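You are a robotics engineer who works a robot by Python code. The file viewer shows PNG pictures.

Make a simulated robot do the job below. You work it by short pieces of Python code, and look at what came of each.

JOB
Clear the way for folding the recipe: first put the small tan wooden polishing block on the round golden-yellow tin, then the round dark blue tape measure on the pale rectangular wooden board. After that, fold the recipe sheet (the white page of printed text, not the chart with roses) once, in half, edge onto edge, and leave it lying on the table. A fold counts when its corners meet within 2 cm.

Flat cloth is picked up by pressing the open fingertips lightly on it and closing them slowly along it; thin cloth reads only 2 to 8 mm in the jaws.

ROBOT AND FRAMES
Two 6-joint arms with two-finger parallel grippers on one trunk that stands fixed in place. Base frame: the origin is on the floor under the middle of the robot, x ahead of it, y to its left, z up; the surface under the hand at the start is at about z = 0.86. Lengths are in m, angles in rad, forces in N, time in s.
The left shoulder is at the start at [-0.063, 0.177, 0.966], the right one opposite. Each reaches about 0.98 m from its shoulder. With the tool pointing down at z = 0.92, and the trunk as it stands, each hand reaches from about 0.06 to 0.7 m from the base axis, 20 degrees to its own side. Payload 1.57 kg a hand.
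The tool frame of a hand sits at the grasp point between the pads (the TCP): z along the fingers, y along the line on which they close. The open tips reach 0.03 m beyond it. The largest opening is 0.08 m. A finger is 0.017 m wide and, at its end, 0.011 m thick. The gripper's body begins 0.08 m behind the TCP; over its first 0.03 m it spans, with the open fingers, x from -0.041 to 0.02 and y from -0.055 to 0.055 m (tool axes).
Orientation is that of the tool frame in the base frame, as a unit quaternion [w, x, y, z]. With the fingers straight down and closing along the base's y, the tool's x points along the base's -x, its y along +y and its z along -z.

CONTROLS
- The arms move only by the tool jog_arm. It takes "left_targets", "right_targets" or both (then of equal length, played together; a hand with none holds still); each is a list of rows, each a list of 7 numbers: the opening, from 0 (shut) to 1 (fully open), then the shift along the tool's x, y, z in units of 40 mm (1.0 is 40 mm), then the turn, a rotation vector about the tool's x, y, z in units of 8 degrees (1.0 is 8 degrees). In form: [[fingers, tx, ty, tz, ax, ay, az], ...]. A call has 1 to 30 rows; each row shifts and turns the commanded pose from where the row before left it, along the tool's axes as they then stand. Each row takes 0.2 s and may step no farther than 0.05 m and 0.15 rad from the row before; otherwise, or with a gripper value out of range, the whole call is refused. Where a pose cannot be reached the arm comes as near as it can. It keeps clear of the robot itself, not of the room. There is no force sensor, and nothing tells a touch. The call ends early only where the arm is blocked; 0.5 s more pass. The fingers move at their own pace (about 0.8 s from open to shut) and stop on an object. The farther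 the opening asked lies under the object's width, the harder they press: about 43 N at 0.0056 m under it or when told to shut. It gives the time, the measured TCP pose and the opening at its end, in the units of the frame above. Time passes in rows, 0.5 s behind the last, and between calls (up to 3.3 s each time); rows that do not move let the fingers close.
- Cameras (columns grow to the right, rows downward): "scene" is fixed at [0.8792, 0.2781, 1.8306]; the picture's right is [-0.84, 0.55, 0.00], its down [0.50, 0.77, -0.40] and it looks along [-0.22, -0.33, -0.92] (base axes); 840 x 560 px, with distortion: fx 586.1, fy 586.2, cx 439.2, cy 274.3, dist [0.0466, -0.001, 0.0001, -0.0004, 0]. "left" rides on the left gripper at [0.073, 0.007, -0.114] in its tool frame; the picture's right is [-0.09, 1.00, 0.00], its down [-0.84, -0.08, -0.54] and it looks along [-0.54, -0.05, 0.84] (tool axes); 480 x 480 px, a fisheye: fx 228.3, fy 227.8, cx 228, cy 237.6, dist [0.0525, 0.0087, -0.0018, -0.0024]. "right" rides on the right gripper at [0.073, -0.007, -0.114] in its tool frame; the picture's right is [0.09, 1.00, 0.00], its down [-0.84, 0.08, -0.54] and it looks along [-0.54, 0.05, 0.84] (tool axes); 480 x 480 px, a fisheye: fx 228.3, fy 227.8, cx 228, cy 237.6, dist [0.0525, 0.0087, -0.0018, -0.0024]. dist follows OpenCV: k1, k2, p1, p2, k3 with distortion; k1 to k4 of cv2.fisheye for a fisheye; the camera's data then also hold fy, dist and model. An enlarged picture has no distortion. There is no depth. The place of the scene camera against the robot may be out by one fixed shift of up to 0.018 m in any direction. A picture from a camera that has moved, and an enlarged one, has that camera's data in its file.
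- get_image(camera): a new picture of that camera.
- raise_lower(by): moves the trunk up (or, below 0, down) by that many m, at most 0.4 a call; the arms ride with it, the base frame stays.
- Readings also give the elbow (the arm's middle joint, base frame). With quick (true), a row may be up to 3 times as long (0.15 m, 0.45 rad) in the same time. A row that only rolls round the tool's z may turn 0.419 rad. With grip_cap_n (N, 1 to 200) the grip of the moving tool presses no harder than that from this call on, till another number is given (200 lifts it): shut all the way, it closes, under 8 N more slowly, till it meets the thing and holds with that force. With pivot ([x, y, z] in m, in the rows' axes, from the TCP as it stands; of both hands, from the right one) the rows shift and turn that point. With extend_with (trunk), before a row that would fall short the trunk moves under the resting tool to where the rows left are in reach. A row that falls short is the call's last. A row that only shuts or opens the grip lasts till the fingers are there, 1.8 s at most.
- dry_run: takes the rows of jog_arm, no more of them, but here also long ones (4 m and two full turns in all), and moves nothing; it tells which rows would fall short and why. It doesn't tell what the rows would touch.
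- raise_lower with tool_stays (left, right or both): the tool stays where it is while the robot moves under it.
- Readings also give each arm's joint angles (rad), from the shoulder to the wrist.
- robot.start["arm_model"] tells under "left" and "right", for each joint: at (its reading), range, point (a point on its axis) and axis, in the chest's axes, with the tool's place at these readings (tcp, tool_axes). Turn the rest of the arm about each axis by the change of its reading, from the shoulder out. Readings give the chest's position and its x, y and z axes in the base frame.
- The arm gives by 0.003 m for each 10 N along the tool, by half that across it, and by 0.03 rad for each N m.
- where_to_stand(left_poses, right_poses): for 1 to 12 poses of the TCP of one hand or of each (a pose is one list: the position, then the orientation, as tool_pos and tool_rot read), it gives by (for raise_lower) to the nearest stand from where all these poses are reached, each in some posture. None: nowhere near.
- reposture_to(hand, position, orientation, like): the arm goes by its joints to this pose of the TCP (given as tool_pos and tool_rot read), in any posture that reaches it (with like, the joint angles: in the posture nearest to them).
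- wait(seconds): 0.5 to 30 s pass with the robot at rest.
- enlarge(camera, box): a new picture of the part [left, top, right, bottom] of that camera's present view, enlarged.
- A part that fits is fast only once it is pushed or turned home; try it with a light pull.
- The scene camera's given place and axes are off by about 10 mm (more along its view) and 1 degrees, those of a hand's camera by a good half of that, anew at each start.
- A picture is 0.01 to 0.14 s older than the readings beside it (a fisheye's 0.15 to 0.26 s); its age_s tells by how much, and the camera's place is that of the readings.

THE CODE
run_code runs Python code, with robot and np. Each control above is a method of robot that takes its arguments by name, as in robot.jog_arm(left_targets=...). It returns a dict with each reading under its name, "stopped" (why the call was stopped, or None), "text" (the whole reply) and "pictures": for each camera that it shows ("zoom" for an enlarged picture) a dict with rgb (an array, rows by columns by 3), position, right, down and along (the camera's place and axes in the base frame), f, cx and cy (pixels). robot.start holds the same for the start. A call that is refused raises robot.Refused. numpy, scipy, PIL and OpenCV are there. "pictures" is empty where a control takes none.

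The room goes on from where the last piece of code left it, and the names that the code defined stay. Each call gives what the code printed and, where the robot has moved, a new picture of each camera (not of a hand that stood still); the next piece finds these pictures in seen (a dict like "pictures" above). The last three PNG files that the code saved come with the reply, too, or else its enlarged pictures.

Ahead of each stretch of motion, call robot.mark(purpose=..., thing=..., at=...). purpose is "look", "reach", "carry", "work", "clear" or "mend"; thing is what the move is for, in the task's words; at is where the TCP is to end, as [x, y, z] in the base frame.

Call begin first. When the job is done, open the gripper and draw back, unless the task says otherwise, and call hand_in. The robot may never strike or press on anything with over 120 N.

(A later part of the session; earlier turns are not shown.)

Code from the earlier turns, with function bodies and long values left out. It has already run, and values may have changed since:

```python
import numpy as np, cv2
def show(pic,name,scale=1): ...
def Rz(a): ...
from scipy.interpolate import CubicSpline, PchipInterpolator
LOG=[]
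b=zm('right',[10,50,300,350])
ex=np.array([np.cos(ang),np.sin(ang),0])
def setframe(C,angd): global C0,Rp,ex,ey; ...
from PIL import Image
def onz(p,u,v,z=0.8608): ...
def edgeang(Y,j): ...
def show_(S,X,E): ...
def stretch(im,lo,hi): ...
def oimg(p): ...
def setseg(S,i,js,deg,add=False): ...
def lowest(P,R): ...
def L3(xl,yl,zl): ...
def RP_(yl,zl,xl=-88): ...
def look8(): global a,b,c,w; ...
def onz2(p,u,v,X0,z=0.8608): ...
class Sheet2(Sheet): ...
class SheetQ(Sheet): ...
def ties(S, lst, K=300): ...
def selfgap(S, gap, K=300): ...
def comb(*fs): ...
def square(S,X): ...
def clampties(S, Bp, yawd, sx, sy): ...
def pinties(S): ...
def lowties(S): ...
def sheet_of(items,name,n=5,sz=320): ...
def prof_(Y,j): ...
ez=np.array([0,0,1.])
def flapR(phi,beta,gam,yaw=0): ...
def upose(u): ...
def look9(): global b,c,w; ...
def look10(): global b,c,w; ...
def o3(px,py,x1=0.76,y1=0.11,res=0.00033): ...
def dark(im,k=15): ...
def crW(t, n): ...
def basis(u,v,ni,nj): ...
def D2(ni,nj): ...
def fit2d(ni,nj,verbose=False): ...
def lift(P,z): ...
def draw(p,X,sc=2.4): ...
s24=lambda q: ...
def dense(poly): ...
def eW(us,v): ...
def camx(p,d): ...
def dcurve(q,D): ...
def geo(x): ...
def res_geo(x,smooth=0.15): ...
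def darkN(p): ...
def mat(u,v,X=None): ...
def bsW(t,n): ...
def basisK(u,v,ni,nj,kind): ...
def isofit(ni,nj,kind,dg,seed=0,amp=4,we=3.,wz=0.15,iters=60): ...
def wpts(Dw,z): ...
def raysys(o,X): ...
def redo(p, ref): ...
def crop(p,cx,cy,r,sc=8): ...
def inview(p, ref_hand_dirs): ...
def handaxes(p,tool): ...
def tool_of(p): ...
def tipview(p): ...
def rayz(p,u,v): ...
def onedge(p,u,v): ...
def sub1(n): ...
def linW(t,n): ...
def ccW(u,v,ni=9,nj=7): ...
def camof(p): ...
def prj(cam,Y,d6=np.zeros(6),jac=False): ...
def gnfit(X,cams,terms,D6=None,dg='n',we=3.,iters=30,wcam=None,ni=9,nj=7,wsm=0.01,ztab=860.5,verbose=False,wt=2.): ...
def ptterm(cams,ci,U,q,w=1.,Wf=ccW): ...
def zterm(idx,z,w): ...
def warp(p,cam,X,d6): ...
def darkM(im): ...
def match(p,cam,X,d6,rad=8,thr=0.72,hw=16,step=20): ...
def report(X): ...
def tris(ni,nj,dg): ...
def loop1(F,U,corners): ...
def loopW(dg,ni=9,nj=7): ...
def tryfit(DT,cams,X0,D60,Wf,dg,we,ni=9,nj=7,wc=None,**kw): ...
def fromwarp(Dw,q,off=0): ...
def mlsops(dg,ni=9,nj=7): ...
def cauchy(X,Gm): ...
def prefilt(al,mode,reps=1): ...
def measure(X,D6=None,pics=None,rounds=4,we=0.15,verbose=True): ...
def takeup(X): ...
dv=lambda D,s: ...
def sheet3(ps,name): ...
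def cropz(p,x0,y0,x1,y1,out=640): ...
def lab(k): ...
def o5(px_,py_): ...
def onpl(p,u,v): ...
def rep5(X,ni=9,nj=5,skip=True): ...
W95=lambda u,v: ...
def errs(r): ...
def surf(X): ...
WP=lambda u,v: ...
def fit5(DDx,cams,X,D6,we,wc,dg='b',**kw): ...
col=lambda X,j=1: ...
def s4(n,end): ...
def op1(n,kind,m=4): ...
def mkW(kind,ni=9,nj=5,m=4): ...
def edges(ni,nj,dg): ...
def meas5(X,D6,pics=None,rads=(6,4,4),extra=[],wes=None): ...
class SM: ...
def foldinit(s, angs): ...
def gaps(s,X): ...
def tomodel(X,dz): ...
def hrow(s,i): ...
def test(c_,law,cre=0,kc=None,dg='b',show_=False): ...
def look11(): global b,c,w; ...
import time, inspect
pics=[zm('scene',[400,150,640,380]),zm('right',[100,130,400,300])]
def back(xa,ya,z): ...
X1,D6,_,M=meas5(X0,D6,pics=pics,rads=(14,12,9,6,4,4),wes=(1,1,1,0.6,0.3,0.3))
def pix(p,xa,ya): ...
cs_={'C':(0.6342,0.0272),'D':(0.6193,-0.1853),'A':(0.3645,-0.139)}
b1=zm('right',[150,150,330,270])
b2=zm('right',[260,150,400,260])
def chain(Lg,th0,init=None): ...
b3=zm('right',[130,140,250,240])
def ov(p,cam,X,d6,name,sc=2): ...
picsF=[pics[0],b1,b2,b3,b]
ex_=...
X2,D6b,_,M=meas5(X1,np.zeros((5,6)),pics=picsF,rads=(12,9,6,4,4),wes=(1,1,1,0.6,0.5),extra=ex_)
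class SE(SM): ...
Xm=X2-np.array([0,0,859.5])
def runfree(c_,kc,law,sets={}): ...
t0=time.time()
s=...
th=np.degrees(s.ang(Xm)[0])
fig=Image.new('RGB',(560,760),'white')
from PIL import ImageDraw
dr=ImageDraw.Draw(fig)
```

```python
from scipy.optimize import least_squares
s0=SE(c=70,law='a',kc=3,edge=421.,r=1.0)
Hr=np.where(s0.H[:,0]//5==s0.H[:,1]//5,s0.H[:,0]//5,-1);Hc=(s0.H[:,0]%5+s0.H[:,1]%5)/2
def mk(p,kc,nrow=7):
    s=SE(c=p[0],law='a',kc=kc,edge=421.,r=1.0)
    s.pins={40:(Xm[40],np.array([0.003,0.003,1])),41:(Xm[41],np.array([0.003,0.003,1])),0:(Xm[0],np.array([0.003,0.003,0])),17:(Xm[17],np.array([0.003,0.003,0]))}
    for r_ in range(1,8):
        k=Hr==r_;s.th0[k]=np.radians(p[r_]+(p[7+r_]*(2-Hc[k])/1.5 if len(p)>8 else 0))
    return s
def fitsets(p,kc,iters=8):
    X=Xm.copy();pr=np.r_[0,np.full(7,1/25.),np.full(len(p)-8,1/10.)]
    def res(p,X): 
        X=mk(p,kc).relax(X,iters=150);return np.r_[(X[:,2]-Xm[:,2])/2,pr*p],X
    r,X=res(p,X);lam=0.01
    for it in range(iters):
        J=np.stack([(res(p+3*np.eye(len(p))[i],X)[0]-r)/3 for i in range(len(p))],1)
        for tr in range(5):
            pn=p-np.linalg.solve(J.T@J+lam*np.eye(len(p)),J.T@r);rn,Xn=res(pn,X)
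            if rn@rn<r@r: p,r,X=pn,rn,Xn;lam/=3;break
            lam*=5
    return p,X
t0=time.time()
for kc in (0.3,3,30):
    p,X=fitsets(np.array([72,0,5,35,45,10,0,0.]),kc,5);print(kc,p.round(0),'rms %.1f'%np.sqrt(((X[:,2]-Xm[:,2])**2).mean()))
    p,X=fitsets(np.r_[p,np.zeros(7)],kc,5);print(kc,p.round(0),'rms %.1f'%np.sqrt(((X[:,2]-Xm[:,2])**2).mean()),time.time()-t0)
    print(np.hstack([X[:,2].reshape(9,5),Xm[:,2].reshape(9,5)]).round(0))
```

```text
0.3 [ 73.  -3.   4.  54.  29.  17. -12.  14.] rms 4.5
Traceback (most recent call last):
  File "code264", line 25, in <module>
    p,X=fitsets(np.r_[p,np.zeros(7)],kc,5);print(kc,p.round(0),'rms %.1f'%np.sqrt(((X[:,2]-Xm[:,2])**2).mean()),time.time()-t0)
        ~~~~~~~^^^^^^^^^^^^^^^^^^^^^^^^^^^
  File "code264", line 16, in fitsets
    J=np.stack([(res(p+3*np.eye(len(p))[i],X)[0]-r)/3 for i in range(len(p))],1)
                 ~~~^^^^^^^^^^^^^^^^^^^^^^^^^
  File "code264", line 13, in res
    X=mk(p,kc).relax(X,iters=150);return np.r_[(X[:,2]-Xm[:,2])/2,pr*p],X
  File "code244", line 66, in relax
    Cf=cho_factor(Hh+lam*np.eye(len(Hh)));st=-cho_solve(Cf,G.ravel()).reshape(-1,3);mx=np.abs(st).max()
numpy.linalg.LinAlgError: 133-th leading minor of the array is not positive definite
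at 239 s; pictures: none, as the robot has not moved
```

```python
def fitsets(p,kc,iters=8,mkf=None,pr=None):
    mkf=mkf or mk
    X=Xm.copy()
    if pr is None: pr=np.r_[0,np.full(7,1/25.),np.full(len(p)-8,1/10.)]
    def res(p,X):
        try: X=mkf(p,kc).relax(X,iters=150)
        except Exception: return np.full(45+len(p),1e3),X
        return np.r_[(X[:,2]-Xm[:,2])/2,pr*p],X
    r,X=res(p,X);lam=0.01
    for it in range(iters):
        J=np.stack([(res(p+3*np.eye(len(p))[i],X)[0]-r)/3 for i in range(len(p))],1);J[np.abs(J)>50]=0
        for tr in range(5):
            pn=p-np.clip(np.linalg.solve(J.T@J+lam*np.eye(len(p)),J.T@r),-15,15);rn,Xn=res(pn,X)
            if rn@rn<r@r: p,r,X=pn,rn,Xn;lam/=3;break
            lam*=5
    return p,X
t0=time.time();PF={}
for kc in (0.3,3,30):
    p,X=fitsets(np.array([72,0,5,45,35,15,0,0.]),kc,5);print(kc,p.round(0),'rms %.1f'%np.sqrt(((X[:,2]-Xm[:,2])**2).mean()))
    p,X=fitsets(np.r_[p,np.zeros(7)],kc,6);print(kc,p.round(0),'rms %.1f'%np.sqrt(((X[:,2]-Xm[:,2])**2).mean()),time.time()-t0);PF[kc]=p
    print(np.hstack([X[:,2].reshape(9,5),Xm[:,2].reshape(9,5)]).round(0))
```

```text
0.3 [ 73.  -2.   4.  55.  30.  18. -12.  15.] rms 4.5
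0.3 [ 73.  -2.   4.  55.  30.  18. -12.  15.   0.   0.   0.   0.   0.   0.   0.] rms 6.1 1.3183155059814453
[[  1.   5.   9.  12.  11.   1.   6.  12.  17.  13.]
 [  4.   8.  13.  15.  12.   1.   9.  16.  17.  16.]
 [  5.   9.  11.  10.   4.   2.  13.   7.  13.  16.]
 [  1.   1.   1.   1.   3.   6.   7.   3.   4.  11.]
 [  7.   3.   1.   1.   1.   9.   3.   2.   3.   8.]
 [ 14.   7.   3.   1.   1.  12.   3.   6.   9.   9.]
 [ 21.  12.   5.   2.   1.  20.  14.   0.  -2.  -4.]
 [ 14.   3.  -7. -12. -16.  16.   7. -18. -22. -23.]
 [ 13.   0. -13. -21. -26.  13.   0. -28. -35. -40.]]
3 [67. -1.  7. 60. 38. 14. -7. 15.] rms 4.4
3 [69.  1. 10. 54. 50. 16. -3. 14. 11.  9. 28. -7. 41. 22. 11.] rms 3.0 5.114391803741455
[[  1.   8.  12.  13.  15.   1.   6.  12.  17.  13.]
 [  1.   9.  13.  16.  19.   1.   9.  16.  17.  16.]
 [  2.   9.  11.  13.  16.   2.  13.   7.  13.  16.]
 [  1.   1.   1.   4.   7.   6.   7.   3.   4.  11.]
 [  8.   4.   1.   1.   1.   9.   3.   2.   3.   8.]
 [ 13.   8.   5.   6.   5.  12.   3.   6.   9.   9.]
 [ 21.  11.   2.  -3.  -6.  20.  14.   0.  -2.  -4.]
 [ 16.   3. -12. -21. -25.  16.   7. -18. -22. -23.]
 [ 13.   0. -21. -34. -40.  13.   0. -28. -35. -40.]]
30 [59.  1. 22. 79. 40. 17. -8. 15.] rms 4.4
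30 [61.  2. 19. 72. 42.  7. -8.  9.  8. 13. 13. 11. 41. 14.  6.] rms 3.6 11.047817707061768
[[  1.   8.  12.  14.  15.   1.   6.  12.  17.  13.]
 [  1.   9.  14.  17.  18.   1.   9.  16.  17.  16.]
 [  1.   7.  11.  13.  15.   2.  13.   7.  13.  16.]
 [  1.   1.   1.   1.   1.   6.   7.   3.   4.  11.]
 [  8.   4.   1.   1.   1.   9.   3.   2.   3.   8.]
 [ 14.   9.   7.   6.   5.  12.   3.   6.   9.   9.]
 [ 19.  11.   3.  -3.  -7.  20.  14.   0.  -2.  -4.]
 [ 14.   2. -11. -20. -26.  16.   7. -18. -22. -23.]
 [ 13.   0. -19. -32. -40.  13.   0. -28. -35. -40.]]
at 239 s; pictures: none, as the robot has not moved
```

```python
def foldrest(c_,kc,sets,X=None,init={3:30,4:140,5:20}):
    s=SM(c=c_,law='a',kc=kc,r=1.0);s.selfc=True
    for r_,a_ in sets.items():
        k=Hr==r_;a_=np.atleast_1d(a_);s.th0[k]=np.radians(a_[0]+(a_[1]*(2-Hc[k])/1.5 if len(a_)>1 else 0))
    X=foldinit(s,init) if X is None else X
    F=s.Flo[0];s.side=np.sign(np.cross(X[F[1]]-X[F[0]],X[F[2]]-X[F[0]])[2])
    s.pins={7:(X[7].copy(),np.array([0.002,0.002,0])),5:(X[5].copy(),np.array([0.002,0,0]))}
    X=s.relax(X,iters=400);return s,X
for c_,kc in ((69,3),(61,30)):
  for ty in (50,70):
    for nm,sets in (('clean',{}),('v3=55',{3:55}),('v3 55+-25',{3:(55,25)}),('v3,v5 fit',{3:(55,25),5:(16,40),2:10}),('v3 55,v5 30',{3:55,5:30}),('v3 55,v5 55',{3:55,5:55}),('v3 25',{3:25})):
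        try:
            s,X=foldrest(c_,kc,{**sets,4:180-ty});print(c_,kc,ty,'%-12s'%nm,gaps(s,X))
        except Exception as e: print(nm,e)
```

```text
69 3 50 clean        B-C [-3.  4.  2.] 5 A-D [2. 4. 2.] 5 zC,D [1. 1.] apex [ 1. 12.] top [12. 12.] E 9.27 it 16
69 3 50 v3=55        B-C [13.  3.  1.] 13 A-D [15.  3.  1.] 15 zC,D [1. 1.] apex [29. 30.] top [29. 30.] E 8.75 it 24
69 3 50 v3 55+-25    B-C [18. -3.  0.] 18 A-D [11. -3.  2.] 11 zC,D [1. 1.] apex [32. 28.] top [32. 28.] E 10.01 it 28
69 3 50 v3,v5 fit    B-C [12. -1.  1.] 12 A-D [ 9. -1.  2.] 9 zC,D [1. 1.] apex [32. 27.] top [32. 27.] E 12.50 it 25
69 3 50 v3 55,v5 30  B-C [8. 1. 2.] 8 A-D [8. 1. 2.] 8 zC,D [1. 1.] apex [27. 25.] top [27. 25.] E 10.12 it 17
69 3 50 v3 55,v5 55  B-C [ 2. -1.  2.] 3 A-D [ 0. -1.  2.] 2 zC,D [1. 1.] apex [25. 18.] top [33. 27.] E 12.14 it 14
69 3 50 v3 25        B-C [2. 4. 2.] 5 A-D [6. 4. 2.] 8 zC,D [1. 1.] apex [13. 21.] top [15. 21.] E 8.80 it 16
69 3 70 clean        B-C [-6.  9.  3.] 11 A-D [4. 9. 2.] 10 zC,D [1. 1.] apex [ 1. 18.] top [17. 18.] E 15.09 it 19
69 3 70 v3=55        B-C [15.  7.  0.] 16 A-D [22.  7.  0.] 23 zC,D [1. 1.] apex [30. 34.] top [30. 34.] E 11.08 it 27
69 3 70 v3 55+-25    B-C [20.  1. -0.] 20 A-D [18.  1.  0.] 18 zC,D [1. 1.] apex [33. 34.] top [33. 34.] E 12.78 it 27
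69 3 70 v3,v5 fit    B-C [14.  2.  0.] 14 A-D [16.  2.  0.] 16 zC,D [1. 1.] apex [33. 33.] top [36. 33.] E 14.48 it 25
69 3 70 v3 55,v5 30  B-C [11.  4.  0.] 12 A-D [14.  4.  0.] 15 zC,D [1. 1.] apex [29. 30.] top [33. 30.] E 11.36 it 33
69 3 70 v3 55,v5 55  B-C [2. 2. 2.] 3 A-D [3. 2. 2.] 4 zC,D [1. 1.] apex [27. 25.] top [39. 35.] E 12.88 it 14
69 3 70 v3 25        B-C [1. 9. 2.] 9 A-D [11.  9.  1.] 14 zC,D [1. 1.] apex [14. 27.] top [21. 27.] E 13.35 it 27
61 30 50 clean        B-C [-2.  2.  2.] 3 A-D [1. 2. 2.] 3 zC,D [1. 1.] apex [ 1. 10.] top [10. 10.] E 7.54 it 17
61 30 50 v3=55        B-C [10.  1.  2.] 10 A-D [11.  1.  2.] 11 zC,D [1. 1.] apex [29. 31.] top [29. 31.] E 8.54 it 22
61 30 50 v3 55+-25    B-C [13. -4.  1.] 14 A-D [ 8. -3.  2.] 9 zC,D [1. 1.] apex [32. 28.] top [32. 28.] E 9.47 it 21
61 30 50 v3,v5 fit    B-C [ 8. -1.  2.] 9 A-D [ 6. -1.  2.] 6 zC,D [1. 1.] apex [31. 26.] top [31. 26.] E 11.24 it 17
61 30 50 v3 55,v5 30  B-C [ 6. -0.  2.] 6 A-D [ 5. -0.  2.] 6 zC,D [1. 1.] apex [27. 24.] top [27. 24.] E 9.56 it 19
61 30 50 v3 55,v5 55  B-C [ 0. -2.  2.] 3 A-D [-1. -2.  2.] 3 zC,D [1. 1.] apex [24. 17.] top [32. 25.] E 11.05 it 21
61 30 50 v3 25        B-C [0. 2. 2.] 3 A-D [4. 2. 2.] 5 zC,D [1. 1.] apex [10. 19.] top [13. 19.] E 7.78 it 19
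61 30 70 clean        B-C [-4.  5.  2.] 7 A-D [2. 5. 2.] 6 zC,D [1. 1.] apex [ 1. 16.] top [16. 16.] E 12.21 it 20
61 30 70 v3=55        B-C [13.  5.  0.] 14 A-D [20.  6.  0.] 21 zC,D [1. 1.] apex [32. 36.] top [32. 36.] E 10.65 it 24
61 30 70 v3 55+-25    B-C [17. -1.  0.] 17 A-D [15. -1.  1.] 15 zC,D [1. 1.] apex [34. 34.] top [34. 34.] E 11.91 it 27
61 30 70 v3,v5 fit    B-C [11.  1.  1.] 11 A-D [12.  1.  2.] 12 zC,D [1. 1.] apex [33. 32.] top [36. 32.] E 13.24 it 40
61 30 70 v3 55,v5 30  B-C [7. 3. 2.] 8 A-D [12.  3.  1.] 13 zC,D [1. 1.] apex [29. 32.] top [31. 32.] E 11.21 it 31
61 30 70 v3 55,v5 55  B-C [0. 1. 2.] 2 A-D [2. 1. 2.] 3 zC,D [1. 1.] apex [27. 25.] top [38. 32.] E 12.25 it 14
61 30 70 v3 25        B-C [-0.  6.  2.] 6 A-D [7. 6. 2.] 10 zC,D [1. 1.] apex [12. 26.] top [19. 26.] E 11.60 it 19
at 239 s; pictures: none, as the robot has not moved
```

```python
class SP(SE):
    """elasto-plastic hinges: yield angle ty"""
    ty=np.radians(50)
    def ev(s,X,hess=False):
        th,g=s.ang(X);km=s.km;s.km=km*0
        En,G,Hh=SE.ev(s,X,hess);s.km=km
        t=(th-s.th0+np.pi)%(2*np.pi)-np.pi;kk=s.c**3/(297*210)*s.w*km;y=np.abs(t)>s.ty;h=0.02
        f1=np.where(y,np.sign(t)*s.ty+h*(t-np.sign(t)*s.ty),t);f0=np.where(y,s.ty*(np.abs(t)-s.ty/2)+h/2*(np.abs(t)-s.ty)**2,t*t/2);f2=np.where(y,0.15,1.)
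        En+=(kk*f0).sum();np.add.at(G,s.H,(kk*f1)[:,None,None]*g)
        if hess:
            J=np.zeros((len(s.H),s.n,3));J[np.arange(len(s.H))[:,None],s.H]=g;J=J.reshape(len(s.H),-1);Hh+=J.T@(J*(kk*f2)[:,None])
        for (W,P,w_) in s.wp:
            d=(W@X-P)*w_;En+=0.5*d@(W@X-P);G+=W[:,None]*d
            if hess: Hh+=np.kron(np.outer(W,W),np.diag(w_*np.ones(3)))
        for (W,P,N,w_) in s.up:   # one-sided
            d=(W@X-P)@N
            if d<0:
                En+=0.5*w_*d*d;G+=w_*d*W[:,None]*N
                if hess: Hh+=w_*np.kron(np.outer(W,W),np.outer(N,N))
        if s.ref is not None:
            d=(X-s.ref)*s.refw;En+=0.5*(d*(X-s.ref)).sum();G+=d
            if hess: Hh+=np.diag(s.refw.ravel())
        return En,G,Hh
    wp=[];up=[];ref=None
    def flow(s,X):
        t=(s.ang(X)[0]-s.th0+np.pi)%(2*np.pi)-np.pi;s.th0=s.th0+t-np.clip(t,-s.ty,s.ty)
    def step(s,X,n=2,iters=120):
        for i in range(n): X=s.relax(X,iters=iters);s.flow(X)
        return X
    def rows(s,A=None):
        A=np.degrees(s.th0 if A is None else A);o=''
        for r_ in range(1,8): k=np.where(Hr==r_)[0];k=k[np.argsort(Hc[k])];o+=' v%d%s'%(r_,A[k].round(0).astype(int))
        return o+' other %.0f'%np.abs(A[Hr<0]).max()
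def bw(u,v):
    i=min(int(u/37.125),7);j=min(int(v/52.5),3);a_=u/37.125-i;b_=v/52.5-j;W=np.zeros(45);n=i*5+j
    if a_+b_<=1: W[n]=1-a_-b_;W[n+5]=a_;W[n+1]=b_
    else: W[n+6]=a_+b_-1;W[n+5]=1-b_;W[n+1]=1-a_
    return W
def newsp(c_,kc,ty,p=None):
    s=SP(c=c_,law='a',kc=kc,edge=421.,r=1.0);s.ty=np.radians(ty);p=PF[3] if p is None else p
    for r_ in range(1,8):
        k=Hr==r_;s.th0[k]=np.radians(np.clip(p[r_]+p[7+r_]*(2-Hc[k])/1.5,-ty-5,ty+5))
    return s
def dragsim(s,pinsuv,x3end,verbose=False):
    X=Xm.copy();X[:,2]=np.maximum(X[:,2],np.where(X[:,0]>421,1,-99))
    xs=list(np.arange(518,x3end,-6))+[x3end];out=None
    for n_,x3 in enumerate(xs+xs[::-1]):
        s.wp=[(bw(u,v),np.array([x3+111.4-u,30-v,1.]),np.array([0.05,0.05,1])) for u,v in pinsuv]
        if len(pinsuv)==1: s.wp.append((bw(0,105),np.array([0,30-105,0.]),np.array([0,0.02,0])))
        if n_>0: X[:,0]+=x3-xp
        xp=x3;X=s.step(X)
        if n_==len(xs)-1: out=X.copy()
    return X,out
t0=time.time()
for c_,kc,ty in ((69,3,50),(69,3,65),(61,30,65)):
    for pn in ([(74,105)],[(74,60),(74,150)]):
        for x3e in (433,424):
            s=newsp(c_,kc,ty)
            try:
                X,Xo=dragsim(s,pn,x3e);print(c_,kc,ty,len(pn),x3e,s.rows(),'zB,A',Xo[[40,44],2].round(0),'zC,D',Xo[[0,4],2].round(0),round(time.time()-t0))
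            except Exception as e: print('fail',e)
```

```text
69 3 50 1 433  v1[ 12   5  -3 -10] v2[19 13  7  2] v3[13  5 15 18] v4[23 23 32 39] v5[ 38  29   2 -26] v6[ 19   4 -10 -25] v7[25 18 11  3] other 0 zB,A [-146. -186.] zC,D [ 1. 14.] 3
69 3 50 1 424  v1[ 12   5  -3 -10] v2[19 13  7  2] v3[13  4 14 17] v4[23 23 32 39] v5[ 38  29   2 -26] v6[ 19   4 -10 -25] v7[25 18 11  3] other 0 zB,A [-148. -192.] zC,D [ 1. 11.] 5
69 3 50 2 433  v1[ 12   5  -3 -10] v2[19 13  7  2] v3[20 17  9 11] v4[20 17 16 24] v5[ 39  29   2 -26] v6[ 19   4 -10 -25] v7[25 18 11  3] other 0 zB,A [-140. -175.] zC,D [1. 3.] 8
69 3 50 2 424  v1[ 12   5  -3 -10] v2[19 13  7  2] v3[16 11  4  7] v4[20 17 16 24] v5[ 39  29   2 -26] v6[ 19   4 -10 -25] v7[25 18 11  3] other 0 zB,A [-147. -174.] zC,D [1. 3.] 11
69 3 65 1 433  v1[ 12   5  -3 -10] v2[19 13  7  2] v3[43 28 41 26] v4[42 47 52 57] v5[ 57  29   2 -26] v6[ 19   4 -10 -25] v7[25 18 11  3] other 0 zB,A [-128. -185.] zC,D [ 1. 15.] 13
69 3 65 1 424  v1[ 12   5  -3 -10] v2[19 13  7  2] v3[43 28 41 26] v4[42 47 52 57] v5[ 57  29   2 -26] v6[ 19   4 -10 -25] v7[25 18 11  3] other 0 zB,A [-124. -196.] zC,D [1. 7.] 16
69 3 65 2 433  v1[ 12   5  -3 -10] v2[19 13  7  2] v3[58 50 34 26] v4[42 47 52 57] v5[ 57  29   2 -26] v6[ 19   4 -10 -25] v7[25 18 11  3] other 0 zB,A [-102. -166.] zC,D [1. 4.] 19
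69 3 65 2 424  v1[ 12   5  -3 -10] v2[19 13  7  2] v3[38 31 20 25] v4[42 47 52 57] v5[ 57  29   2 -26] v6[ 19   4 -10 -25] v7[25 18 11  3] other 0 zB,A [-127. -170.] zC,D [1. 5.] 21
61 30 65 1 433  v1[ 12   5  -3 -10] v2[19 13  7  2] v3[23 17 23 20] v4[37 36 42 44] v5[ 43  29   2 -26] v6[ 19   4 -10 -25] v7[25 18 11  3] other 0 zB,A [-154. -179.] zC,D [1. 6.] 24
61 30 65 1 424  v1[ 12   5  -3 -10] v2[19 13  7  2] v3[21 15 20 17] v4[37 36 43 44] v5[ 43  29   2 -26] v6[ 19   4 -10 -25] v7[25 18 11  3] other 0 zB,A [-159. -181.] zC,D [1. 6.] 27
61 30 65 2 433  v1[ 12   5  -3 -10] v2[19 13  7  2] v3[19 17 11 13] v4[36 32 34 39] v5[ 44  29   2 -26] v6[ 19   4 -10 -25] v7[25 18 11  3] other 0 zB,A [-160. -180.] zC,D [1. 1.] 30
61 30 65 2 424  v1[ 12   5  -3 -10] v2[19 13  7  2] v3[25 23 17 18] v4[36 32 34 39] v5[ 44  29   2 -26] v6[ 19   4 -10 -25] v7[25 18 11  3] other 0 zB,A [-152. -177.] zC,D [1. 2.] 32
at 239 s; pictures: none, as the robot has not moved
```

```python
import linecache,re
ks=sorted([k for k in linecache.cache if k.startswith('code')],key=lambda k:int(k[4:]))
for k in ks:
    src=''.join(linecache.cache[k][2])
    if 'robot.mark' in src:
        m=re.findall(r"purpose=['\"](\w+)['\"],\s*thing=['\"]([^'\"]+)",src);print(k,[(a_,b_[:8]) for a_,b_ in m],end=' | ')
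print()
for i,r_ in enumerate(LOG[:40]):
    try: print(i,r_['clock'],[ (h,np.round(r_[h+'_tool_pos'],3).tolist(),round(r_[h+'_opening'],3)) for h in ('left','right')])
    except Exception as e: print(list(r_.keys()));break
```

```text
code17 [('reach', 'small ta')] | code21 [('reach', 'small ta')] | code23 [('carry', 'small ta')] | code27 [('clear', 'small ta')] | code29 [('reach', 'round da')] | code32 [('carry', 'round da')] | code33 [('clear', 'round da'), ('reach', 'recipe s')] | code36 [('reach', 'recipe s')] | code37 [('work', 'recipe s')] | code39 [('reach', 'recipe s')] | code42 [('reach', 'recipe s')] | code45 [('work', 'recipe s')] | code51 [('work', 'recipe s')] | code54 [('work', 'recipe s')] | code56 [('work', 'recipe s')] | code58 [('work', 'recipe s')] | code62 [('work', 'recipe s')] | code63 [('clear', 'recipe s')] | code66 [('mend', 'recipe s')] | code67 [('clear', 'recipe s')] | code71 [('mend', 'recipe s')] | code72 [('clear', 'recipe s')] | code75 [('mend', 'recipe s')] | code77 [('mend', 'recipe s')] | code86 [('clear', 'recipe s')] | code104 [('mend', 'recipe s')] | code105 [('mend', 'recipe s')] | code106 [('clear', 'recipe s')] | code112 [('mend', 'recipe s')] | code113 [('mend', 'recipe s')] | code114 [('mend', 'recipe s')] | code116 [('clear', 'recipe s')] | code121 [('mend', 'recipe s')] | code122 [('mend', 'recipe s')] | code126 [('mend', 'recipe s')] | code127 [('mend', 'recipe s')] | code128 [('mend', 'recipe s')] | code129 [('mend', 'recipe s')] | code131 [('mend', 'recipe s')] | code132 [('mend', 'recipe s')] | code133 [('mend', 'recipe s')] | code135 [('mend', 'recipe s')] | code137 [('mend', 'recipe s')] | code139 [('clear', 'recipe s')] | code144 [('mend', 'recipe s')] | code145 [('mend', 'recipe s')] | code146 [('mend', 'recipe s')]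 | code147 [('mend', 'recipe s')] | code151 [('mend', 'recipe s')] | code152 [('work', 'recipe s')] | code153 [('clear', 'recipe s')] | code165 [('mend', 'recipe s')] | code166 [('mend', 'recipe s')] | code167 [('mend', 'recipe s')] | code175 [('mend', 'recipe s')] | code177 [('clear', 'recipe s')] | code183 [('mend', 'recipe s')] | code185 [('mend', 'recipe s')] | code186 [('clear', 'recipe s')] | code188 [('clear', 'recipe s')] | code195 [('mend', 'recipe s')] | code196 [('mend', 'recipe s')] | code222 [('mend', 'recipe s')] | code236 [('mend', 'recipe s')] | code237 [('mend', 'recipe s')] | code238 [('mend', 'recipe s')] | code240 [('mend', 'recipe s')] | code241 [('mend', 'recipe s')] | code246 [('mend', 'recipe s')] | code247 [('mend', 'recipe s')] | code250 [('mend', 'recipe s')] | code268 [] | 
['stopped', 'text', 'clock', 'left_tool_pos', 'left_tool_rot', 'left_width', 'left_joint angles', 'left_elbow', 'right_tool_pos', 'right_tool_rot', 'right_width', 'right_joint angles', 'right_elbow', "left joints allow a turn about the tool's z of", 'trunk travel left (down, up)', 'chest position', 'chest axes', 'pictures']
at 239 s; pictures: none, as the robot has not moved
```

```python
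SS={}
for c_,kc,ty in ((69,3,50),(69,3,60),(61,30,65),(65,10,40)):
    for pn in ([(55,105),(86,105)],[(55,80),(86,80)],[(86,60),(86,150)]):
        for x3e in (424,414):
            s=newsp(c_,kc,ty)
            try:
                X,Xo=dragsim(s,pn,x3e);rw=s.rows().split(' v');print(c_,kc,ty,pn,x3e,rw[2:6],'zB,A',Xo[[40,44],2].round(0),'zC,D',Xo[[0,4],2].round(0))
                SS[(c_,kc,ty,pn[0],x3e)]=(s,X,Xo)
            except Exception as e: print('fail',e)
```

```text
69 3 50 [(55, 105), (86, 105)] 424 ['2[19 13  7  2]', '3[11  3 12 12]', '4[30 28 47 54]', '5[ 37  29   2 -26]'] zB,A [-146. -188.] zC,D [ 1. 12.]
69 3 50 [(55, 105), (86, 105)] 414 ['2[19 13  7  2]', '3[12  3 12 12]', '4[30 28 47 54]', '5[ 37  29   2 -26]'] zB,A [-139. -202.] zC,D [1. 3.]
69 3 50 [(55, 80), (86, 80)] 424 ['2[19 13  7  2]', '3[25 18 32 26]', '4[29 37 50 55]', '5[ 37  29   2 -26]'] zB,A [-127. -200.] zC,D [1. 3.]
69 3 50 [(55, 80), (86, 80)] 414 ['2[19 13  7  2]', '3[18 14 30 26]', '4[29 37 50 55]', '5[ 37  29   2 -26]'] zB,A [-136. -208.] zC,D [1. 5.]
69 3 50 [(86, 60), (86, 150)] 424 ['2[19 13  7  2]', '3[16 13  5  8]', '4[20 17 16 24]', '5[ 39  29   2 -26]'] zB,A [-147. -175.] zC,D [1. 4.]
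69 3 50 [(86, 60), (86, 150)] 414 ['2[19 13  7  2]', '3[11  8  1  4]', '4[20 17 16 24]', '5[ 39  29   2 -26]'] zB,A [-156. -187.] zC,D [1. 3.]
69 3 60 [(55, 105), (86, 105)] 424 ['2[19 13  7  2]', '3[55 38 45 26]', '4[42 43 52 57]', '5[ 54  29   2 -26]'] zB,A [-104. -191.] zC,D [1. 1.]
69 3 60 [(55, 105), (86, 105)] 414 ['2[19 13  7  2]', '3[37 27 44 26]', '4[42 43 52 57]', '5[ 53  29   2 -26]'] zB,A [-128. -200.] zC,D [1. 3.]
69 3 60 [(55, 80), (86, 80)] 424 ['2[19 13  7  2]', '3[61 53 45 26]', '4[42 47 52 57]', '5[ 53  29   2 -26]'] zB,A [ -89. -196.] zC,D [1. 2.]
69 3 60 [(55, 80), (86, 80)] 414 ['2[19 13  7  2]', '3[36 29 45 26]', '4[42 47 52 57]', '5[ 53  29   2 -26]'] zB,A [-119. -218.] zC,D [1. 1.]
69 3 60 [(86, 60), (86, 150)] 424 ['2[19 13  7  2]', '3[29 25 14 18]', '4[40 41 43 54]', '5[ 55  29   2 -26]'] zB,A [-132. -171.] zC,D [1. 5.]
69 3 60 [(86, 60), (86, 150)] 414 ['2[19 13  7  2]', '3[20 20 10 14]', '4[40 41 43 54]', '5[ 55  29   2 -26]'] zB,A [-143. -203.] zC,D [ 1. 14.]
61 30 65 [(55, 105), (86, 105)] 424 ['2[19 13  7  2]', '3[62 43 45 26]', '4[42 43 52 57]', '5[ 45  29   2 -26]'] zB,A [-119. -191.] zC,D [1. 1.]
61 30 65 [(55, 105), (86, 105)] 414 ['2[19 13  7  2]', '3[18 13 17 13]', '4[42 43 52 57]', '5[ 43  29   2 -26]'] zB,A [-147. -198.] zC,D [1. 5.]
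61 30 65 [(55, 80), (86, 80)] 424 ['2[19 13  7  2]', '3[52 41 45 26]', '4[39 47 52 57]', '5[ 44  29   2 -26]'] zB,A [-122. -199.] zC,D [1. 1.]
61 30 65 [(55, 80), (86, 80)] 414 ['2[19 13  7  2]', '3[36 35 45 26]', '4[39 47 52 57]', '5[ 43  29   2 -26]'] zB,A [-140. -206.] zC,D [1. 2.]
61 30 65 [(86, 60), (86, 150)] 424 ['2[19 13  7  2]', '3[19 19 12 14]', '4[36 32 32 38]', '5[ 43  29   2 -26]'] zB,A [-156. -178.] zC,D [1. 1.]
61 30 65 [(86, 60), (86, 150)] 414 ['2[19 13  7  2]', '3[18 19 12 14]', '4[36 32 32 38]', '5[ 43  29   2 -26]'] zB,A [-160. -187.] zC,D [1. 3.]
65 10 40 [(55, 105), (86, 105)] 424 ['2[19 13  7  2]', '3[-4 -8 -5 -4]', '4[-2 -5 -6 -4]', '5[  7   3  -1 -26]'] zB,A [-168. -180.] zC,D [1. 2.]
65 10 40 [(55, 105), (86, 105)] 414 ['2[19 13  7  2]', '3[ -6 -10  -6  -4]', '4[-2 -5 -6 -4]', '5[  7   3  -1 -26]'] zB,A [-169. -190.] zC,D [1. 4.]
65 10 40 [(55, 80), (86, 80)] 424 ['2[19 13  7  2]', '3[-11 -15 -13 -13]', '4[ 8 14 20 22]', '5[  7   3  -1 -26]'] zB,A [-169. -182.] zC,D [1. 3.]
65 10 40 [(55, 80), (86, 80)] 414 ['2[19 13  7  2]', '3[-11 -15 -13 -13]', '4[ 8 14 20 22]', '5[  7   3  -1 -26]'] zB,A [-165. -199.] zC,D [1. 1.]
65 10 40 [(86, 60), (86, 150)] 424 ['2[19 13  7  2]', '3[-2 -5 -9 -8]', '4[-2 -5 -8 -6]', '5[  7   3  -1 -26]'] zB,A [-165. -178.] zC,D [1. 1.]
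65 10 40 [(86, 60), (86, 150)] 414 ['2[19 13  7  2]', '3[ -6  -8 -13 -10]', '4[-2 -5 -8 -6]', '5[  7   3  -1 -26]'] zB,A [-171. -183.] zC,D [1. 1.]
at 239 s; pictures: none, as the robot has not moved
```

```python
import copy
def clone(s):
    q=copy.copy(s);q.th0=s.th0.copy();q.wp=[];q.up=[];q.pins={};q.ref=None;return q
def gripwp(u6,ug,dep,w_=0.3):
    R=flapR(u6[3],u6[4],0,u6[5]);tip=np.array([u6[0],u6[1],u6[2]+1.]);ph=np.radians(u6[3]);Q=Rz(u6[5])
    t=np.cos(ph)*(Q@ex)+np.sin(ph)*ez
    return [(bw(ug+du,v),tip+t*du+R[:,2]*(v-dep),np.full(3,w_)) for du in(-7,7) for v in (1,dep-1)]
def interpU(W,n=4):
    W=np.array(W,float);t=np.arange(len(W));return PchipInterpolator(t,W)(np.linspace(0,t[-1],n*(len(W)-1)+1))
def setside(s,X):
    F=s.Flo[0];s.side=np.sign(np.cross(X[F[1]]-X[F[0]],X[F[2]]-X[F[0]])[2])
def foldsim(s,W,pins,ug=277,dep=20,edge=-252,trace=False):
    s=clone(s);s.edge=edge;X=foldinit(s,{});setside(s,X)
    pw=[(bw(u,v),np.array([-u,-v,1.]),np.array([0.2,0.2,1])) for u,v in pins];s.wp=pw;X=s.step(X);tr=[]
    for u6 in interpU(W):
        s.wp=pw+gripwp(u6,ug,dep);s.selfc=u6[3]<45;X=s.step(X);tr.append(X.copy())
    return s,X,tr
def drawX(Xs,name,labels=None):
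    im=Image.new('RGB',(1300,230*len(Xs)),'white');dr=ImageDraw.Draw(im)
    for k,X in enumerate(Xs):
        Y=X.reshape(9,5,3);oy=230*k
        for j,col in enumerate(['red','orange','green','cyan','blue']):
            dr.line([(450+1.3*p[0],oy+205-1.3*p[2]) for p in Y[:,j]],fill=col)
            dr.line([(900+0.9*p[0],oy+20-0.9*p[1]) for p in Y[:,j]],fill=col)
        for i in range(9): dr.line([(900+0.9*p[0],oy+20-0.9*p[1]) for p in Y[i]],fill='black' if i==4 else 'gray')
        dr.line([(50,oy+205),(500,oy+205)],fill='black')
        if labels: dr.text((10,oy+5),str(labels[k]),fill='black')
    im.save(name)
setframe((0,0),0)
def arcW(ug,dep,short,Rmid=0.92,zend=24):
    L=ug-148.5;W=[]
    for ang,phi,beta in [(176,160,-18),(160,150,-18),(135,128,-12),(105,92,0),(75,55,7),(45,15,16)]:
        k=Rmid if ang<150 else 0.985;W.append((-148.5+L*k*np.cos(np.radians(ang))-short*(180-ang)/180,-dep,L*k*np.sin(np.radians(ang))+8,phi,beta,0))
    W.append((-148.5+L-short-4,-dep,zend,-15,25,0));return W
t0=time.time()
for key in [(69,3,50,(86,60),414),(69,3,60,(86,60),414),(65,10,40,(86,60),414)]:
  for dep in (20,55):
    for pins in ([(8,60),(8,150)],[(88,200),(70,200)]):
        try:
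            s,X,tr=foldsim(SS[key][0],arcW(277,dep,15,0.97),pins,dep=dep);print(key[:3],dep,pins[0],s.rows(),'\n    ',gaps(s,X),round(time.time()-t0))
        except Exception as e: print('fail',e)
s,X,tr=foldsim(SS[(69,3,50,(86,60),414)][0],arcW(277,20,15,0.97),[(8,60),(8,150)]);drawX([tr[i] for i in (8,12,16,20,24)],'f.png')
```

```text
(69, 3, 50) 20 (8, 60)  v1[ 12   5  -3 -10] v2[19 13  7  2] v3[11  8  1  4] v4[48 54 62 68] v5[ 39  29   2 -26] v6[ 19   4 -10 -25] v7[25 18 11  3] other 0 
     B-C [-18.  -1.  25.] 31 A-D [2. 8. 2.] 9 zC,D [1. 1.] apex [12. 25.] top [46. 27.] E 39.38 it 7 1
(69, 3, 50) 20 (88, 200)  v1[ 12   5  -3 -10] v2[19 13  7  2] v3[11  8  1  4] v4[20 17 16 24] v5[41 43 36 31] v6[ 19   4 -10 -25] v7[25 18 11  3] other 0 
     B-C [-67.   9.  24.] 72 A-D [-35.  16.   3.] 39 zC,D [1. 1.] apex [ 1. 14.] top [45. 46.] E 45.02 it 8 3
(69, 3, 50) 55 (8, 60)  v1[ 12   5  -3 -10] v2[19 13  7  2] v3[11  8  1  4] v4[41 49 59 69] v5[ 39  29   2 -26] v6[ 19   4 -10 -25] v7[25 18 11  3] other 0 
     B-C [-16.  -4.  40.] 43 A-D [0. 5. 2.] 5 zC,D [1. 1.] apex [17. 22.] top [56. 26.] E 42.09 it 7 4
(69, 3, 50) 55 (88, 200)  v1[ 12   5  -3 -10] v2[19 13  7  2] v3[11  8  1  4] v4[20 17 16 24] v5[39 38 34 30] v6[ 19   4 -10 -25] v7[25 18 11  3] other 0 
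     B-C [-70.   7.  40.] 81 A-D [-37.  16.   3.] 41 zC,D [1. 1.] apex [ 3. 10.] top [53. 43.] E 46.12 it 9 5
(69, 3, 60) 20 (8, 60)  v1[ 12   5  -3 -10] v2[19 13  7  2] v3[20 20 10 14] v4[40 41 43 54] v5[ 55  29   2 -26] v6[ 19   4 -10 -25] v7[25 18 11  3] other 0 
     B-C [-17.  -0.  24.] 30 A-D [ 6. 10.  2.] 11 zC,D [1. 1.] apex [18. 32.] top [52. 33.] E 43.76 it 0 6
(69, 3, 60) 20 (88, 200)  v1[ 12   5  -3 -10] v2[19 13  7  2] v3[20 20 10 14] v4[40 41 43 54] v5[ 55  29   2 -26] v6[ 19   4 -10 -25] v7[25 18 11  3] other 0 
     B-C [-27.   5.  24.] 37 A-D [ 3. 15.  2.] 15 zC,D [1. 1.] apex [15. 28.] top [51. 33.] E 43.92 it 0 7
(69, 3, 60) 55 (8, 60)  v1[ 12   5  -3 -10] v2[19 13  7  2] v3[20 20 10 14] v4[40 41 43 54] v5[ 55  29   2 -26] v6[ 19   4 -10 -25] v7[25 18 11  3] other 0 
     B-C [-14.  -4.  40.] 42 A-D [3. 6. 2.] 7 zC,D [1. 1.] apex [23. 28.] top [58. 32.] E 44.79 it 0 8
(69, 3, 60) 55 (88, 200)  v1[ 12   5  -3 -10] v2[19 13  7  2] v3[20 20 10 14] v4[40 41 43 54] v5[ 55  29   2 -26] v6[ 19   4 -10 -25] v7[25 18 11  3] other 0 
     B-C [-29.   3.  40.] 49 A-D [-2. 13.  2.] 14 zC,D [1. 1.] apex [17. 24.] top [59. 32.] E 44.51 it 0 9
(65, 10, 40) 20 (8, 60)  v1[ 12   5  -3 -10] v2[19 13  7  2] v3[ -6  -8 -13 -10] v4[ 90  97 104 109] v5[ 7  3 -1 -7] v6[ 19   4 -10 -25] v7[25 18 11  3] other 0 
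     B-C [-16.   1.  26.] 30 A-D [-1.  7.  2.] 7 zC,D [1. 1.] apex [1. 7.] top [40. 13.] E 23.91 it 4 10
(65, 10, 40) 20 (88, 200)  v1[ 12   5  -3 -10] v2[19 13  7  2] v3[ -6  -8 -13 -10] v4[-2 -5 -8 -6] v5[ 94 107 111 109] v6[ 19   4 -10 -25] v7[25 18 11  3] other 0 
     B-C [-88.   5.  25.] 92 A-D [-70.   8.   2.] 71 zC,D [1. 1.] apex [2. 1.] top [37. 16.] E 21.53 it 4 12
(65, 10, 40) 55 (8, 60)  v1[ 12   5  -3 -10] v2[19 13  7  2] v3[ -6  -8 -13 -10] v4[ 90  95 101 108] v5[  7   3  -1 -12] v6[ 19   4 -10 -25] v7[25 18 11  3] other 0 
     B-C [-14.  -4.  41.] 44 A-D [-3.  5.  2.] 6 zC,D [1. 1.] apex [6. 3.] top [51. 12.] E 27.12 it 5 13
(65, 10, 40) 55 (88, 200)  v1[ 12   5  -3 -10] v2[19 13  7  2] v3[ -6  -8 -13 -10] v4[-1  8 16 25] v5[69 83 85 83] v6[ 19   4 -10 -25] v7[25 18 11  3] other 0 
     B-C [-83.   4.  40.] 92 A-D [-59.  12.   2.] 60 zC,D [1. 1.] apex [4. 1.] top [52. 33.] E 30.36 it 9 15
at 239 s; pictures: f.png
```

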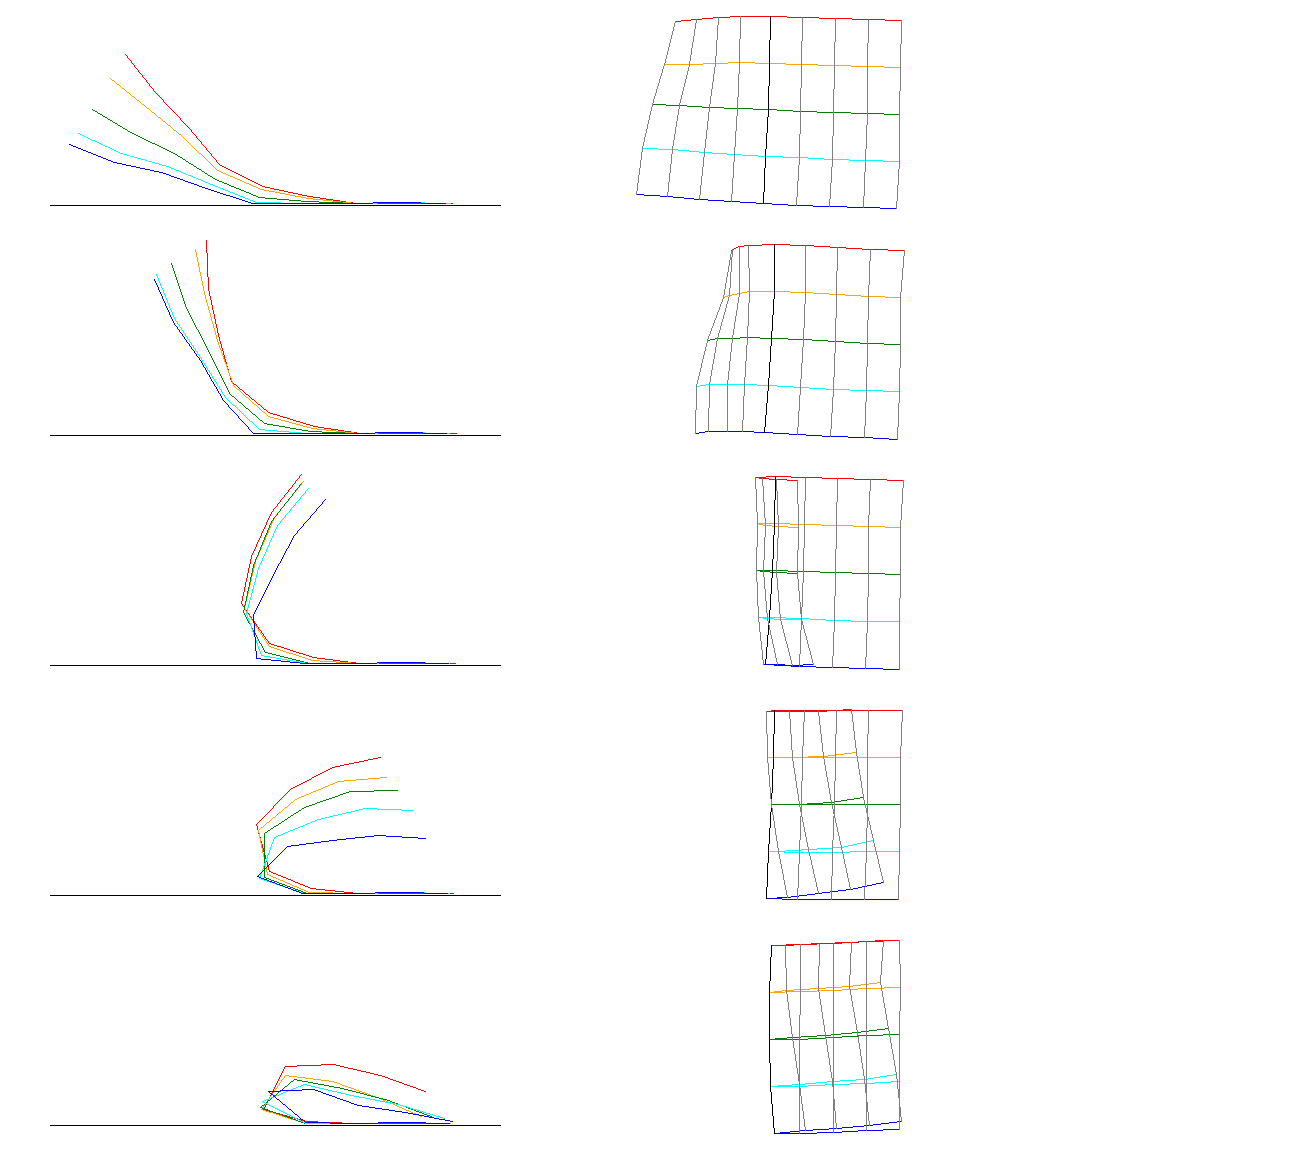

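```python
def presssim(s,X,xt,vs,base,zs=(36,30,24,18,13,9,6,3.2)):
    # tips 17 mm wide in x, 11 mm in y, pressing straight down
    for z_ in list(zs)+[10,20,35]:
        for it in range(2):
            s.up=[]
            for v0 in vs:
                for v in (v0-5,v0+5):
                    v=min(max(v,0),210);us=np.arange(148.5,260,2.);Ws=np.array([bw(u,v) for u in us]);xs=(Ws@X)[:,0];k=np.where(np.abs(xs-xt)<8.5)[0]
                    for i in ([k[0],k[-1]] if len(k) else [])+[j for j in k if abs(us[j]-185.6)<1.1]: s.up.append((Ws[i],np.array([0,0,z_]),np.array([0,0,-1.]),0.5))
            s.wp=base;X=s.step(X,1)
    s.up=[];return s,X
def release(s,X):
    s=clone(s);s.wp=[(bw(37,105),bw(37,105)@X,np.array([0.002,0.002,0])),(bw(37,0),bw(37,0)@X,np.array([0.002,0,0]))];return s,s.step(X,2,300)
for key in [(69,3,50,(86,60),414),(69,3,60,(86,60),414),(61,30,65,(86,60),414),(65,10,40,(86,60),414)]:
    W=arcW(277,20,5,0.97);s,X,tr=foldsim(SS[key][0],W,[(8,60),(8,150)]);base=s.wp
    print(key[:3],'held',gaps(s,X));print('   no press',gaps(*release(s,X)))
    for xt in (-138,-125):
        s1,X1_=presssim(clone(s),X,xt,(60,150),base);print('  ',xt,' '.join(s1.rows().split(' v')[3:6]),s1.rows()[-9:],'\n      ',gaps(*release(s1,X1_)))
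        s1,X1_=presssim(s1,X1_,xt,(112,203),base);s1,X1_=presssim(s1,X1_,xt,(7,98),base);print('   ends',' '.join(s1.rows().split(' v')[3:6]),s1.rows()[-9:],'\n      ',gaps(*release(s1,X1_)))
```

```text
(69, 3, 50) held B-C [-11.  -1.  25.] 27 A-D [4. 6. 2.] 8 zC,D [1. 1.] apex [15. 28.] top [46. 28.] E 38.19 it 7
   no press B-C [-40.  28.   0.] 49 A-D [ 8. 35.  2.] 36 zC,D [1. 1.] apex [ 3. 32.] top [36. 32.] E 31.74 it 0
   -138 3[11  8  1  4] 4[ 95 119 118 109] 5[ 39  29   2 -26] ] other 0 
       B-C [-13.   7.   5.] 15 A-D [2. 8. 2.] 8 zC,D [1. 1.] apex [ 5. 16.] top [31. 16.] E 16.99 it 0
   ends 3[11  8  1  4] 4[120 119 119 120] 5[ 39  29   2 -26] ] other 0 
       B-C [-10.   9.   2.] 14 A-D [3. 9. 2.] 9 zC,D [1. 1.] apex [ 2. 15.] top [24. 15.] E 14.27 it 0
   -125 3[11  8  1  4] 4[ 98 124 121 111] 5[ 39  29   2 -26] ] other 0 
       B-C [-11.   5.   8.] 15 A-D [2. 6. 2.] 7 zC,D [1. 1.] apex [ 6. 15.] top [31. 15.] E 16.60 it 0
   ends 3[11  8  1  4] 4[125 124 124 122] 5[ 39  29   2 -26] ] other 0 
       B-C [-9.  5.  2.] 11 A-D [1. 6. 2.] 6 zC,D [1. 1.] apex [ 3. 13.] top [24. 13.] E 13.39 it 0
(69, 3, 60) held B-C [-9. -1. 24.] 26 A-D [ 9.  8. -0.] 12 zC,D [1. 1.] apex [22. 35.] top [53. 35.] E 43.45 it 0
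   no press B-C [-38.  32.  -0.] 49 A-D [16. 39. -0.] 42 zC,D [1. 1.] apex [13. 42.] top [45. 42.] E 35.71 it 0
   -138 3[20 20 10 14] 4[ 81 107 107  96] 5[ 55  29   2 -26] ] other 0 
       B-C [-14.   8.   4.] 17 A-D [ 5. 10.  2.] 11 zC,D [1. 1.] apex [12. 22.] top [39. 22.] E 20.11 it 0
   ends 3[20 20 10 14] 4[109 107 108 109] 5[ 55  29   2 -26] ] other 0 
       B-C [-10.   5.   8.] 14 A-D [3. 6. 2.] 7 zC,D [1. 1.] apex [11. 19.] top [36. 19.] E 17.88 it 0
   -125 3[20 20 10 14] 4[ 84 114 110  98] 5[ 55  29   2 -26] ] other 0 
       B-C [-12.   6.   8.] 16 A-D [4. 8. 2.] 9 zC,D [1. 1.] apex [13. 21.] top [39. 21.] E 19.70 it 0
   ends 3[20 20 10 14] 4[114 114 113 112] 5[ 53  29   2 -26] ] other 0 
       B-C [-10.  10.   2.] 14 A-D [ 5. 10.  2.] 12 zC,D [1. 1.] apex [ 9. 21.] top [30. 21.] E 15.90 it 0
(61, 30, 65) held B-C [-7.  0. 25.] 26 A-D [3. 7. 2.] 8 zC,D [1. 1.] apex [25. 23.] top [52. 27.] E 38.22 it 5
   no press B-C [-40.  30.  -0.] 50 A-D [14. 37. -0.] 39 zC,D [1. 1.] apex [ 9. 37.] top [44. 37.] E 29.90 it 0
   -138 3[18 19 12 14] 4[ 83 105 103  94] 5[ 43  29   2 -26] ] other 0 
       B-C [-12.  11.   2.] 17 A-D [ 5. 12.  2.] 13 zC,D [1. 1.] apex [ 7. 23.] top [31. 23.] E 16.77 it 0
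   ends 3[18 19 12 14] 4[105 105 106 105] 5[ 43  29   2 -26] ] other 0 
       B-C [-10.   9.   2.] 13 A-D [3. 9. 2.] 10 zC,D [1. 1.] apex [ 6. 20.] top [27. 20.] E 14.65 it 0
   -125 3[18 19 12 14] 4[ 85 109 106  95] 5[ 43  29   2 -26] ] other 0 
       B-C [-12.  11.   2.] 16 A-D [ 5. 11.  2.] 12 zC,D [1. 1.] apex [ 7. 23.] top [30. 23.] E 16.24 it 0
   ends 3[18 19 12 14] 4[110 109 109 107] 5[ 43  29   2 -26] ] other 0 
       B-C [-10.   7.   2.] 12 A-D [2. 7. 2.] 8 zC,D [1. 1.] apex [ 7. 17.] top [28. 17.] E 14.06 it 0
(65, 10, 40) held B-C [-9. -0. 26.] 28 A-D [-0.  4.  2.] 5 zC,D [1. 1.] apex [3. 8.] top [37. 10.] E 19.89 it 0
   no press B-C [-10.   7.   2.] 13 A-D [1. 7. 2.] 7 zC,D [1. 1.] apex [ 1. 13.] top [23. 13.] E 16.17 it 2
   -138 3[ -6  -8 -13 -10] 4[112 131 131 123] 5[ 7  3 -1 -9] ] other 0 
       B-C [-6.  4.  3.] 8 A-D [1. 4. 2.] 5 zC,D [1. 1.] apex [ 1. 10.] top [19. 10.] E 12.28 it 0
   ends 3[ -6  -8 -13 -10] 4[131 131 132 131] 5[ 7  3 -1 -9] ] other 0 
       B-C [-4.  3.  3.] 5 A-D [1. 3. 2.] 3 zC,D [1. 1.] apex [1. 9.] top [16.  9.] E 10.51 it 0
   -125 3[ -6  -8 -13 -10] 4[114 135 134 125] 5[ 7  3 -1 -9] ] other 0 
       B-C [-5.  4.  3.] 7 A-D [1. 4. 2.] 4 zC,D [1. 1.] apex [1. 9.] top [18.  9.] E 11.61 it 0
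   ends 3[ -6  -8 -13 -10] 4[135 135 135 132] 5[ 7  3 -1 -9] ] other 0 
       B-C [-3.  2.  2.] 4 A-D [0. 2. 2.] 3 zC,D [1. 1.] apex [1. 9.] top [15.  9.] E 9.82 it 0
at 239 s; pictures: none, as the robot has not moved
```

```python
for c_,kc,ty in [(69,3,50),(69,3,60),(61,30,65),(65,10,40),(61,30,80)]:
  for v5 in (1,0):
    s_=newsp(c_,kc,ty)
    if not v5: s_.th0[Hr==5]=0
    for short in (5,25):
        W=arcW(277,20,short,0.97);s,X,tr=foldsim(s_,W,[(8,60),(8,150)]);base=s.wp
        s1,X1_=presssim(clone(s),X,-125,(60,150),base);s1,X1_=presssim(s1,X1_,-130,(112,203),base);s1,X1_=presssim(s1,X1_,-130,(7,98),base)
        print((c_,kc,ty),v5,short,' '.join(s1.rows().split(' v')[3:6]),s1.rows()[-9:],'\n      ',gaps(*release(s1,X1_)))
```

```text
(69, 3, 50) 1 5 3[53 54 45 26] 4[123 124 123 122] 5[ 41  29   2 -26] ] other 0 
       B-C [6. 3. 2.] 7 A-D [9. 3. 2.] 10 zC,D [1. 1.] apex [27. 28.] top [33. 28.] E 14.67 it 0
(69, 3, 50) 1 25 3[53 54 45 26] 4[126 124 123 122] 5[ 43  29   2 -26] ] other 0 
       B-C [6. 3. 2.] 7 A-D [9. 3. 2.] 10 zC,D [1. 1.] apex [27. 28.] top [32. 28.] E 14.53 it 0
(69, 3, 50) 0 5 3[54 55 45 26] 4[122 125 125 123] 5[0 0 0 0] ] other 0 
       B-C [9. 2. 1.] 10 A-D [10.  2.  1.] 10 zC,D [1. 1.] apex [27. 28.] top [27. 28.] E 12.65 it 0
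(69, 3, 50) 0 25 3[53 55 45 26] 4[125 124 124 121] 5[0 0 0 0] ] other 0 
       B-C [9. 2. 1.] 10 A-D [11.  2.  1.] 11 zC,D [1. 1.] apex [27. 28.] top [27. 28.] E 12.69 it 0
(69, 3, 60) 1 5 3[65 64 45 26] 4[113 114 113 111] 5[ 55  29   2 -26] ] other 0 
       B-C [7. 5. 2.] 9 A-D [13.  5.  0.] 14 zC,D [1. 1.] apex [31. 31.] top [38. 31.] E 16.95 it 0
Traceback (most recent call last):
  File "code273", line 7, in <module>
    s1,X1_=presssim(clone(s),X,-125,(60,150),base);s1,X1_=presssim(s1,X1_,-130,(112,203),base);s1,X1_=presssim(s1,X1_,-130,(7,98),base)
           ~~~~~~~~^^^^^^^^^^^^^^^^^^^^^^^^^^^^^^^
  File "code272", line 10, in presssim
    s.wp=base;X=s.step(X,1)
                ~~~~~~^^^^^
  File "code267", line 28, in step
    for i in range(n): X=s.relax(X,iters=iters);s.flow(X)
                         ~~~~~~~^^^^^^^^^^^^^^^
  File "code244", line 66, in relax
    Cf=cho_factor(Hh+lam*np.eye(len(Hh)));st=-cho_solve(Cf,G.ravel()).reshape(-1,3);mx=np.abs(st).max()
numpy.linalg.LinAlgError: 76-th leading minor of the array is not positive definite
at 239 s; pictures: none, as the robot has not moved
```

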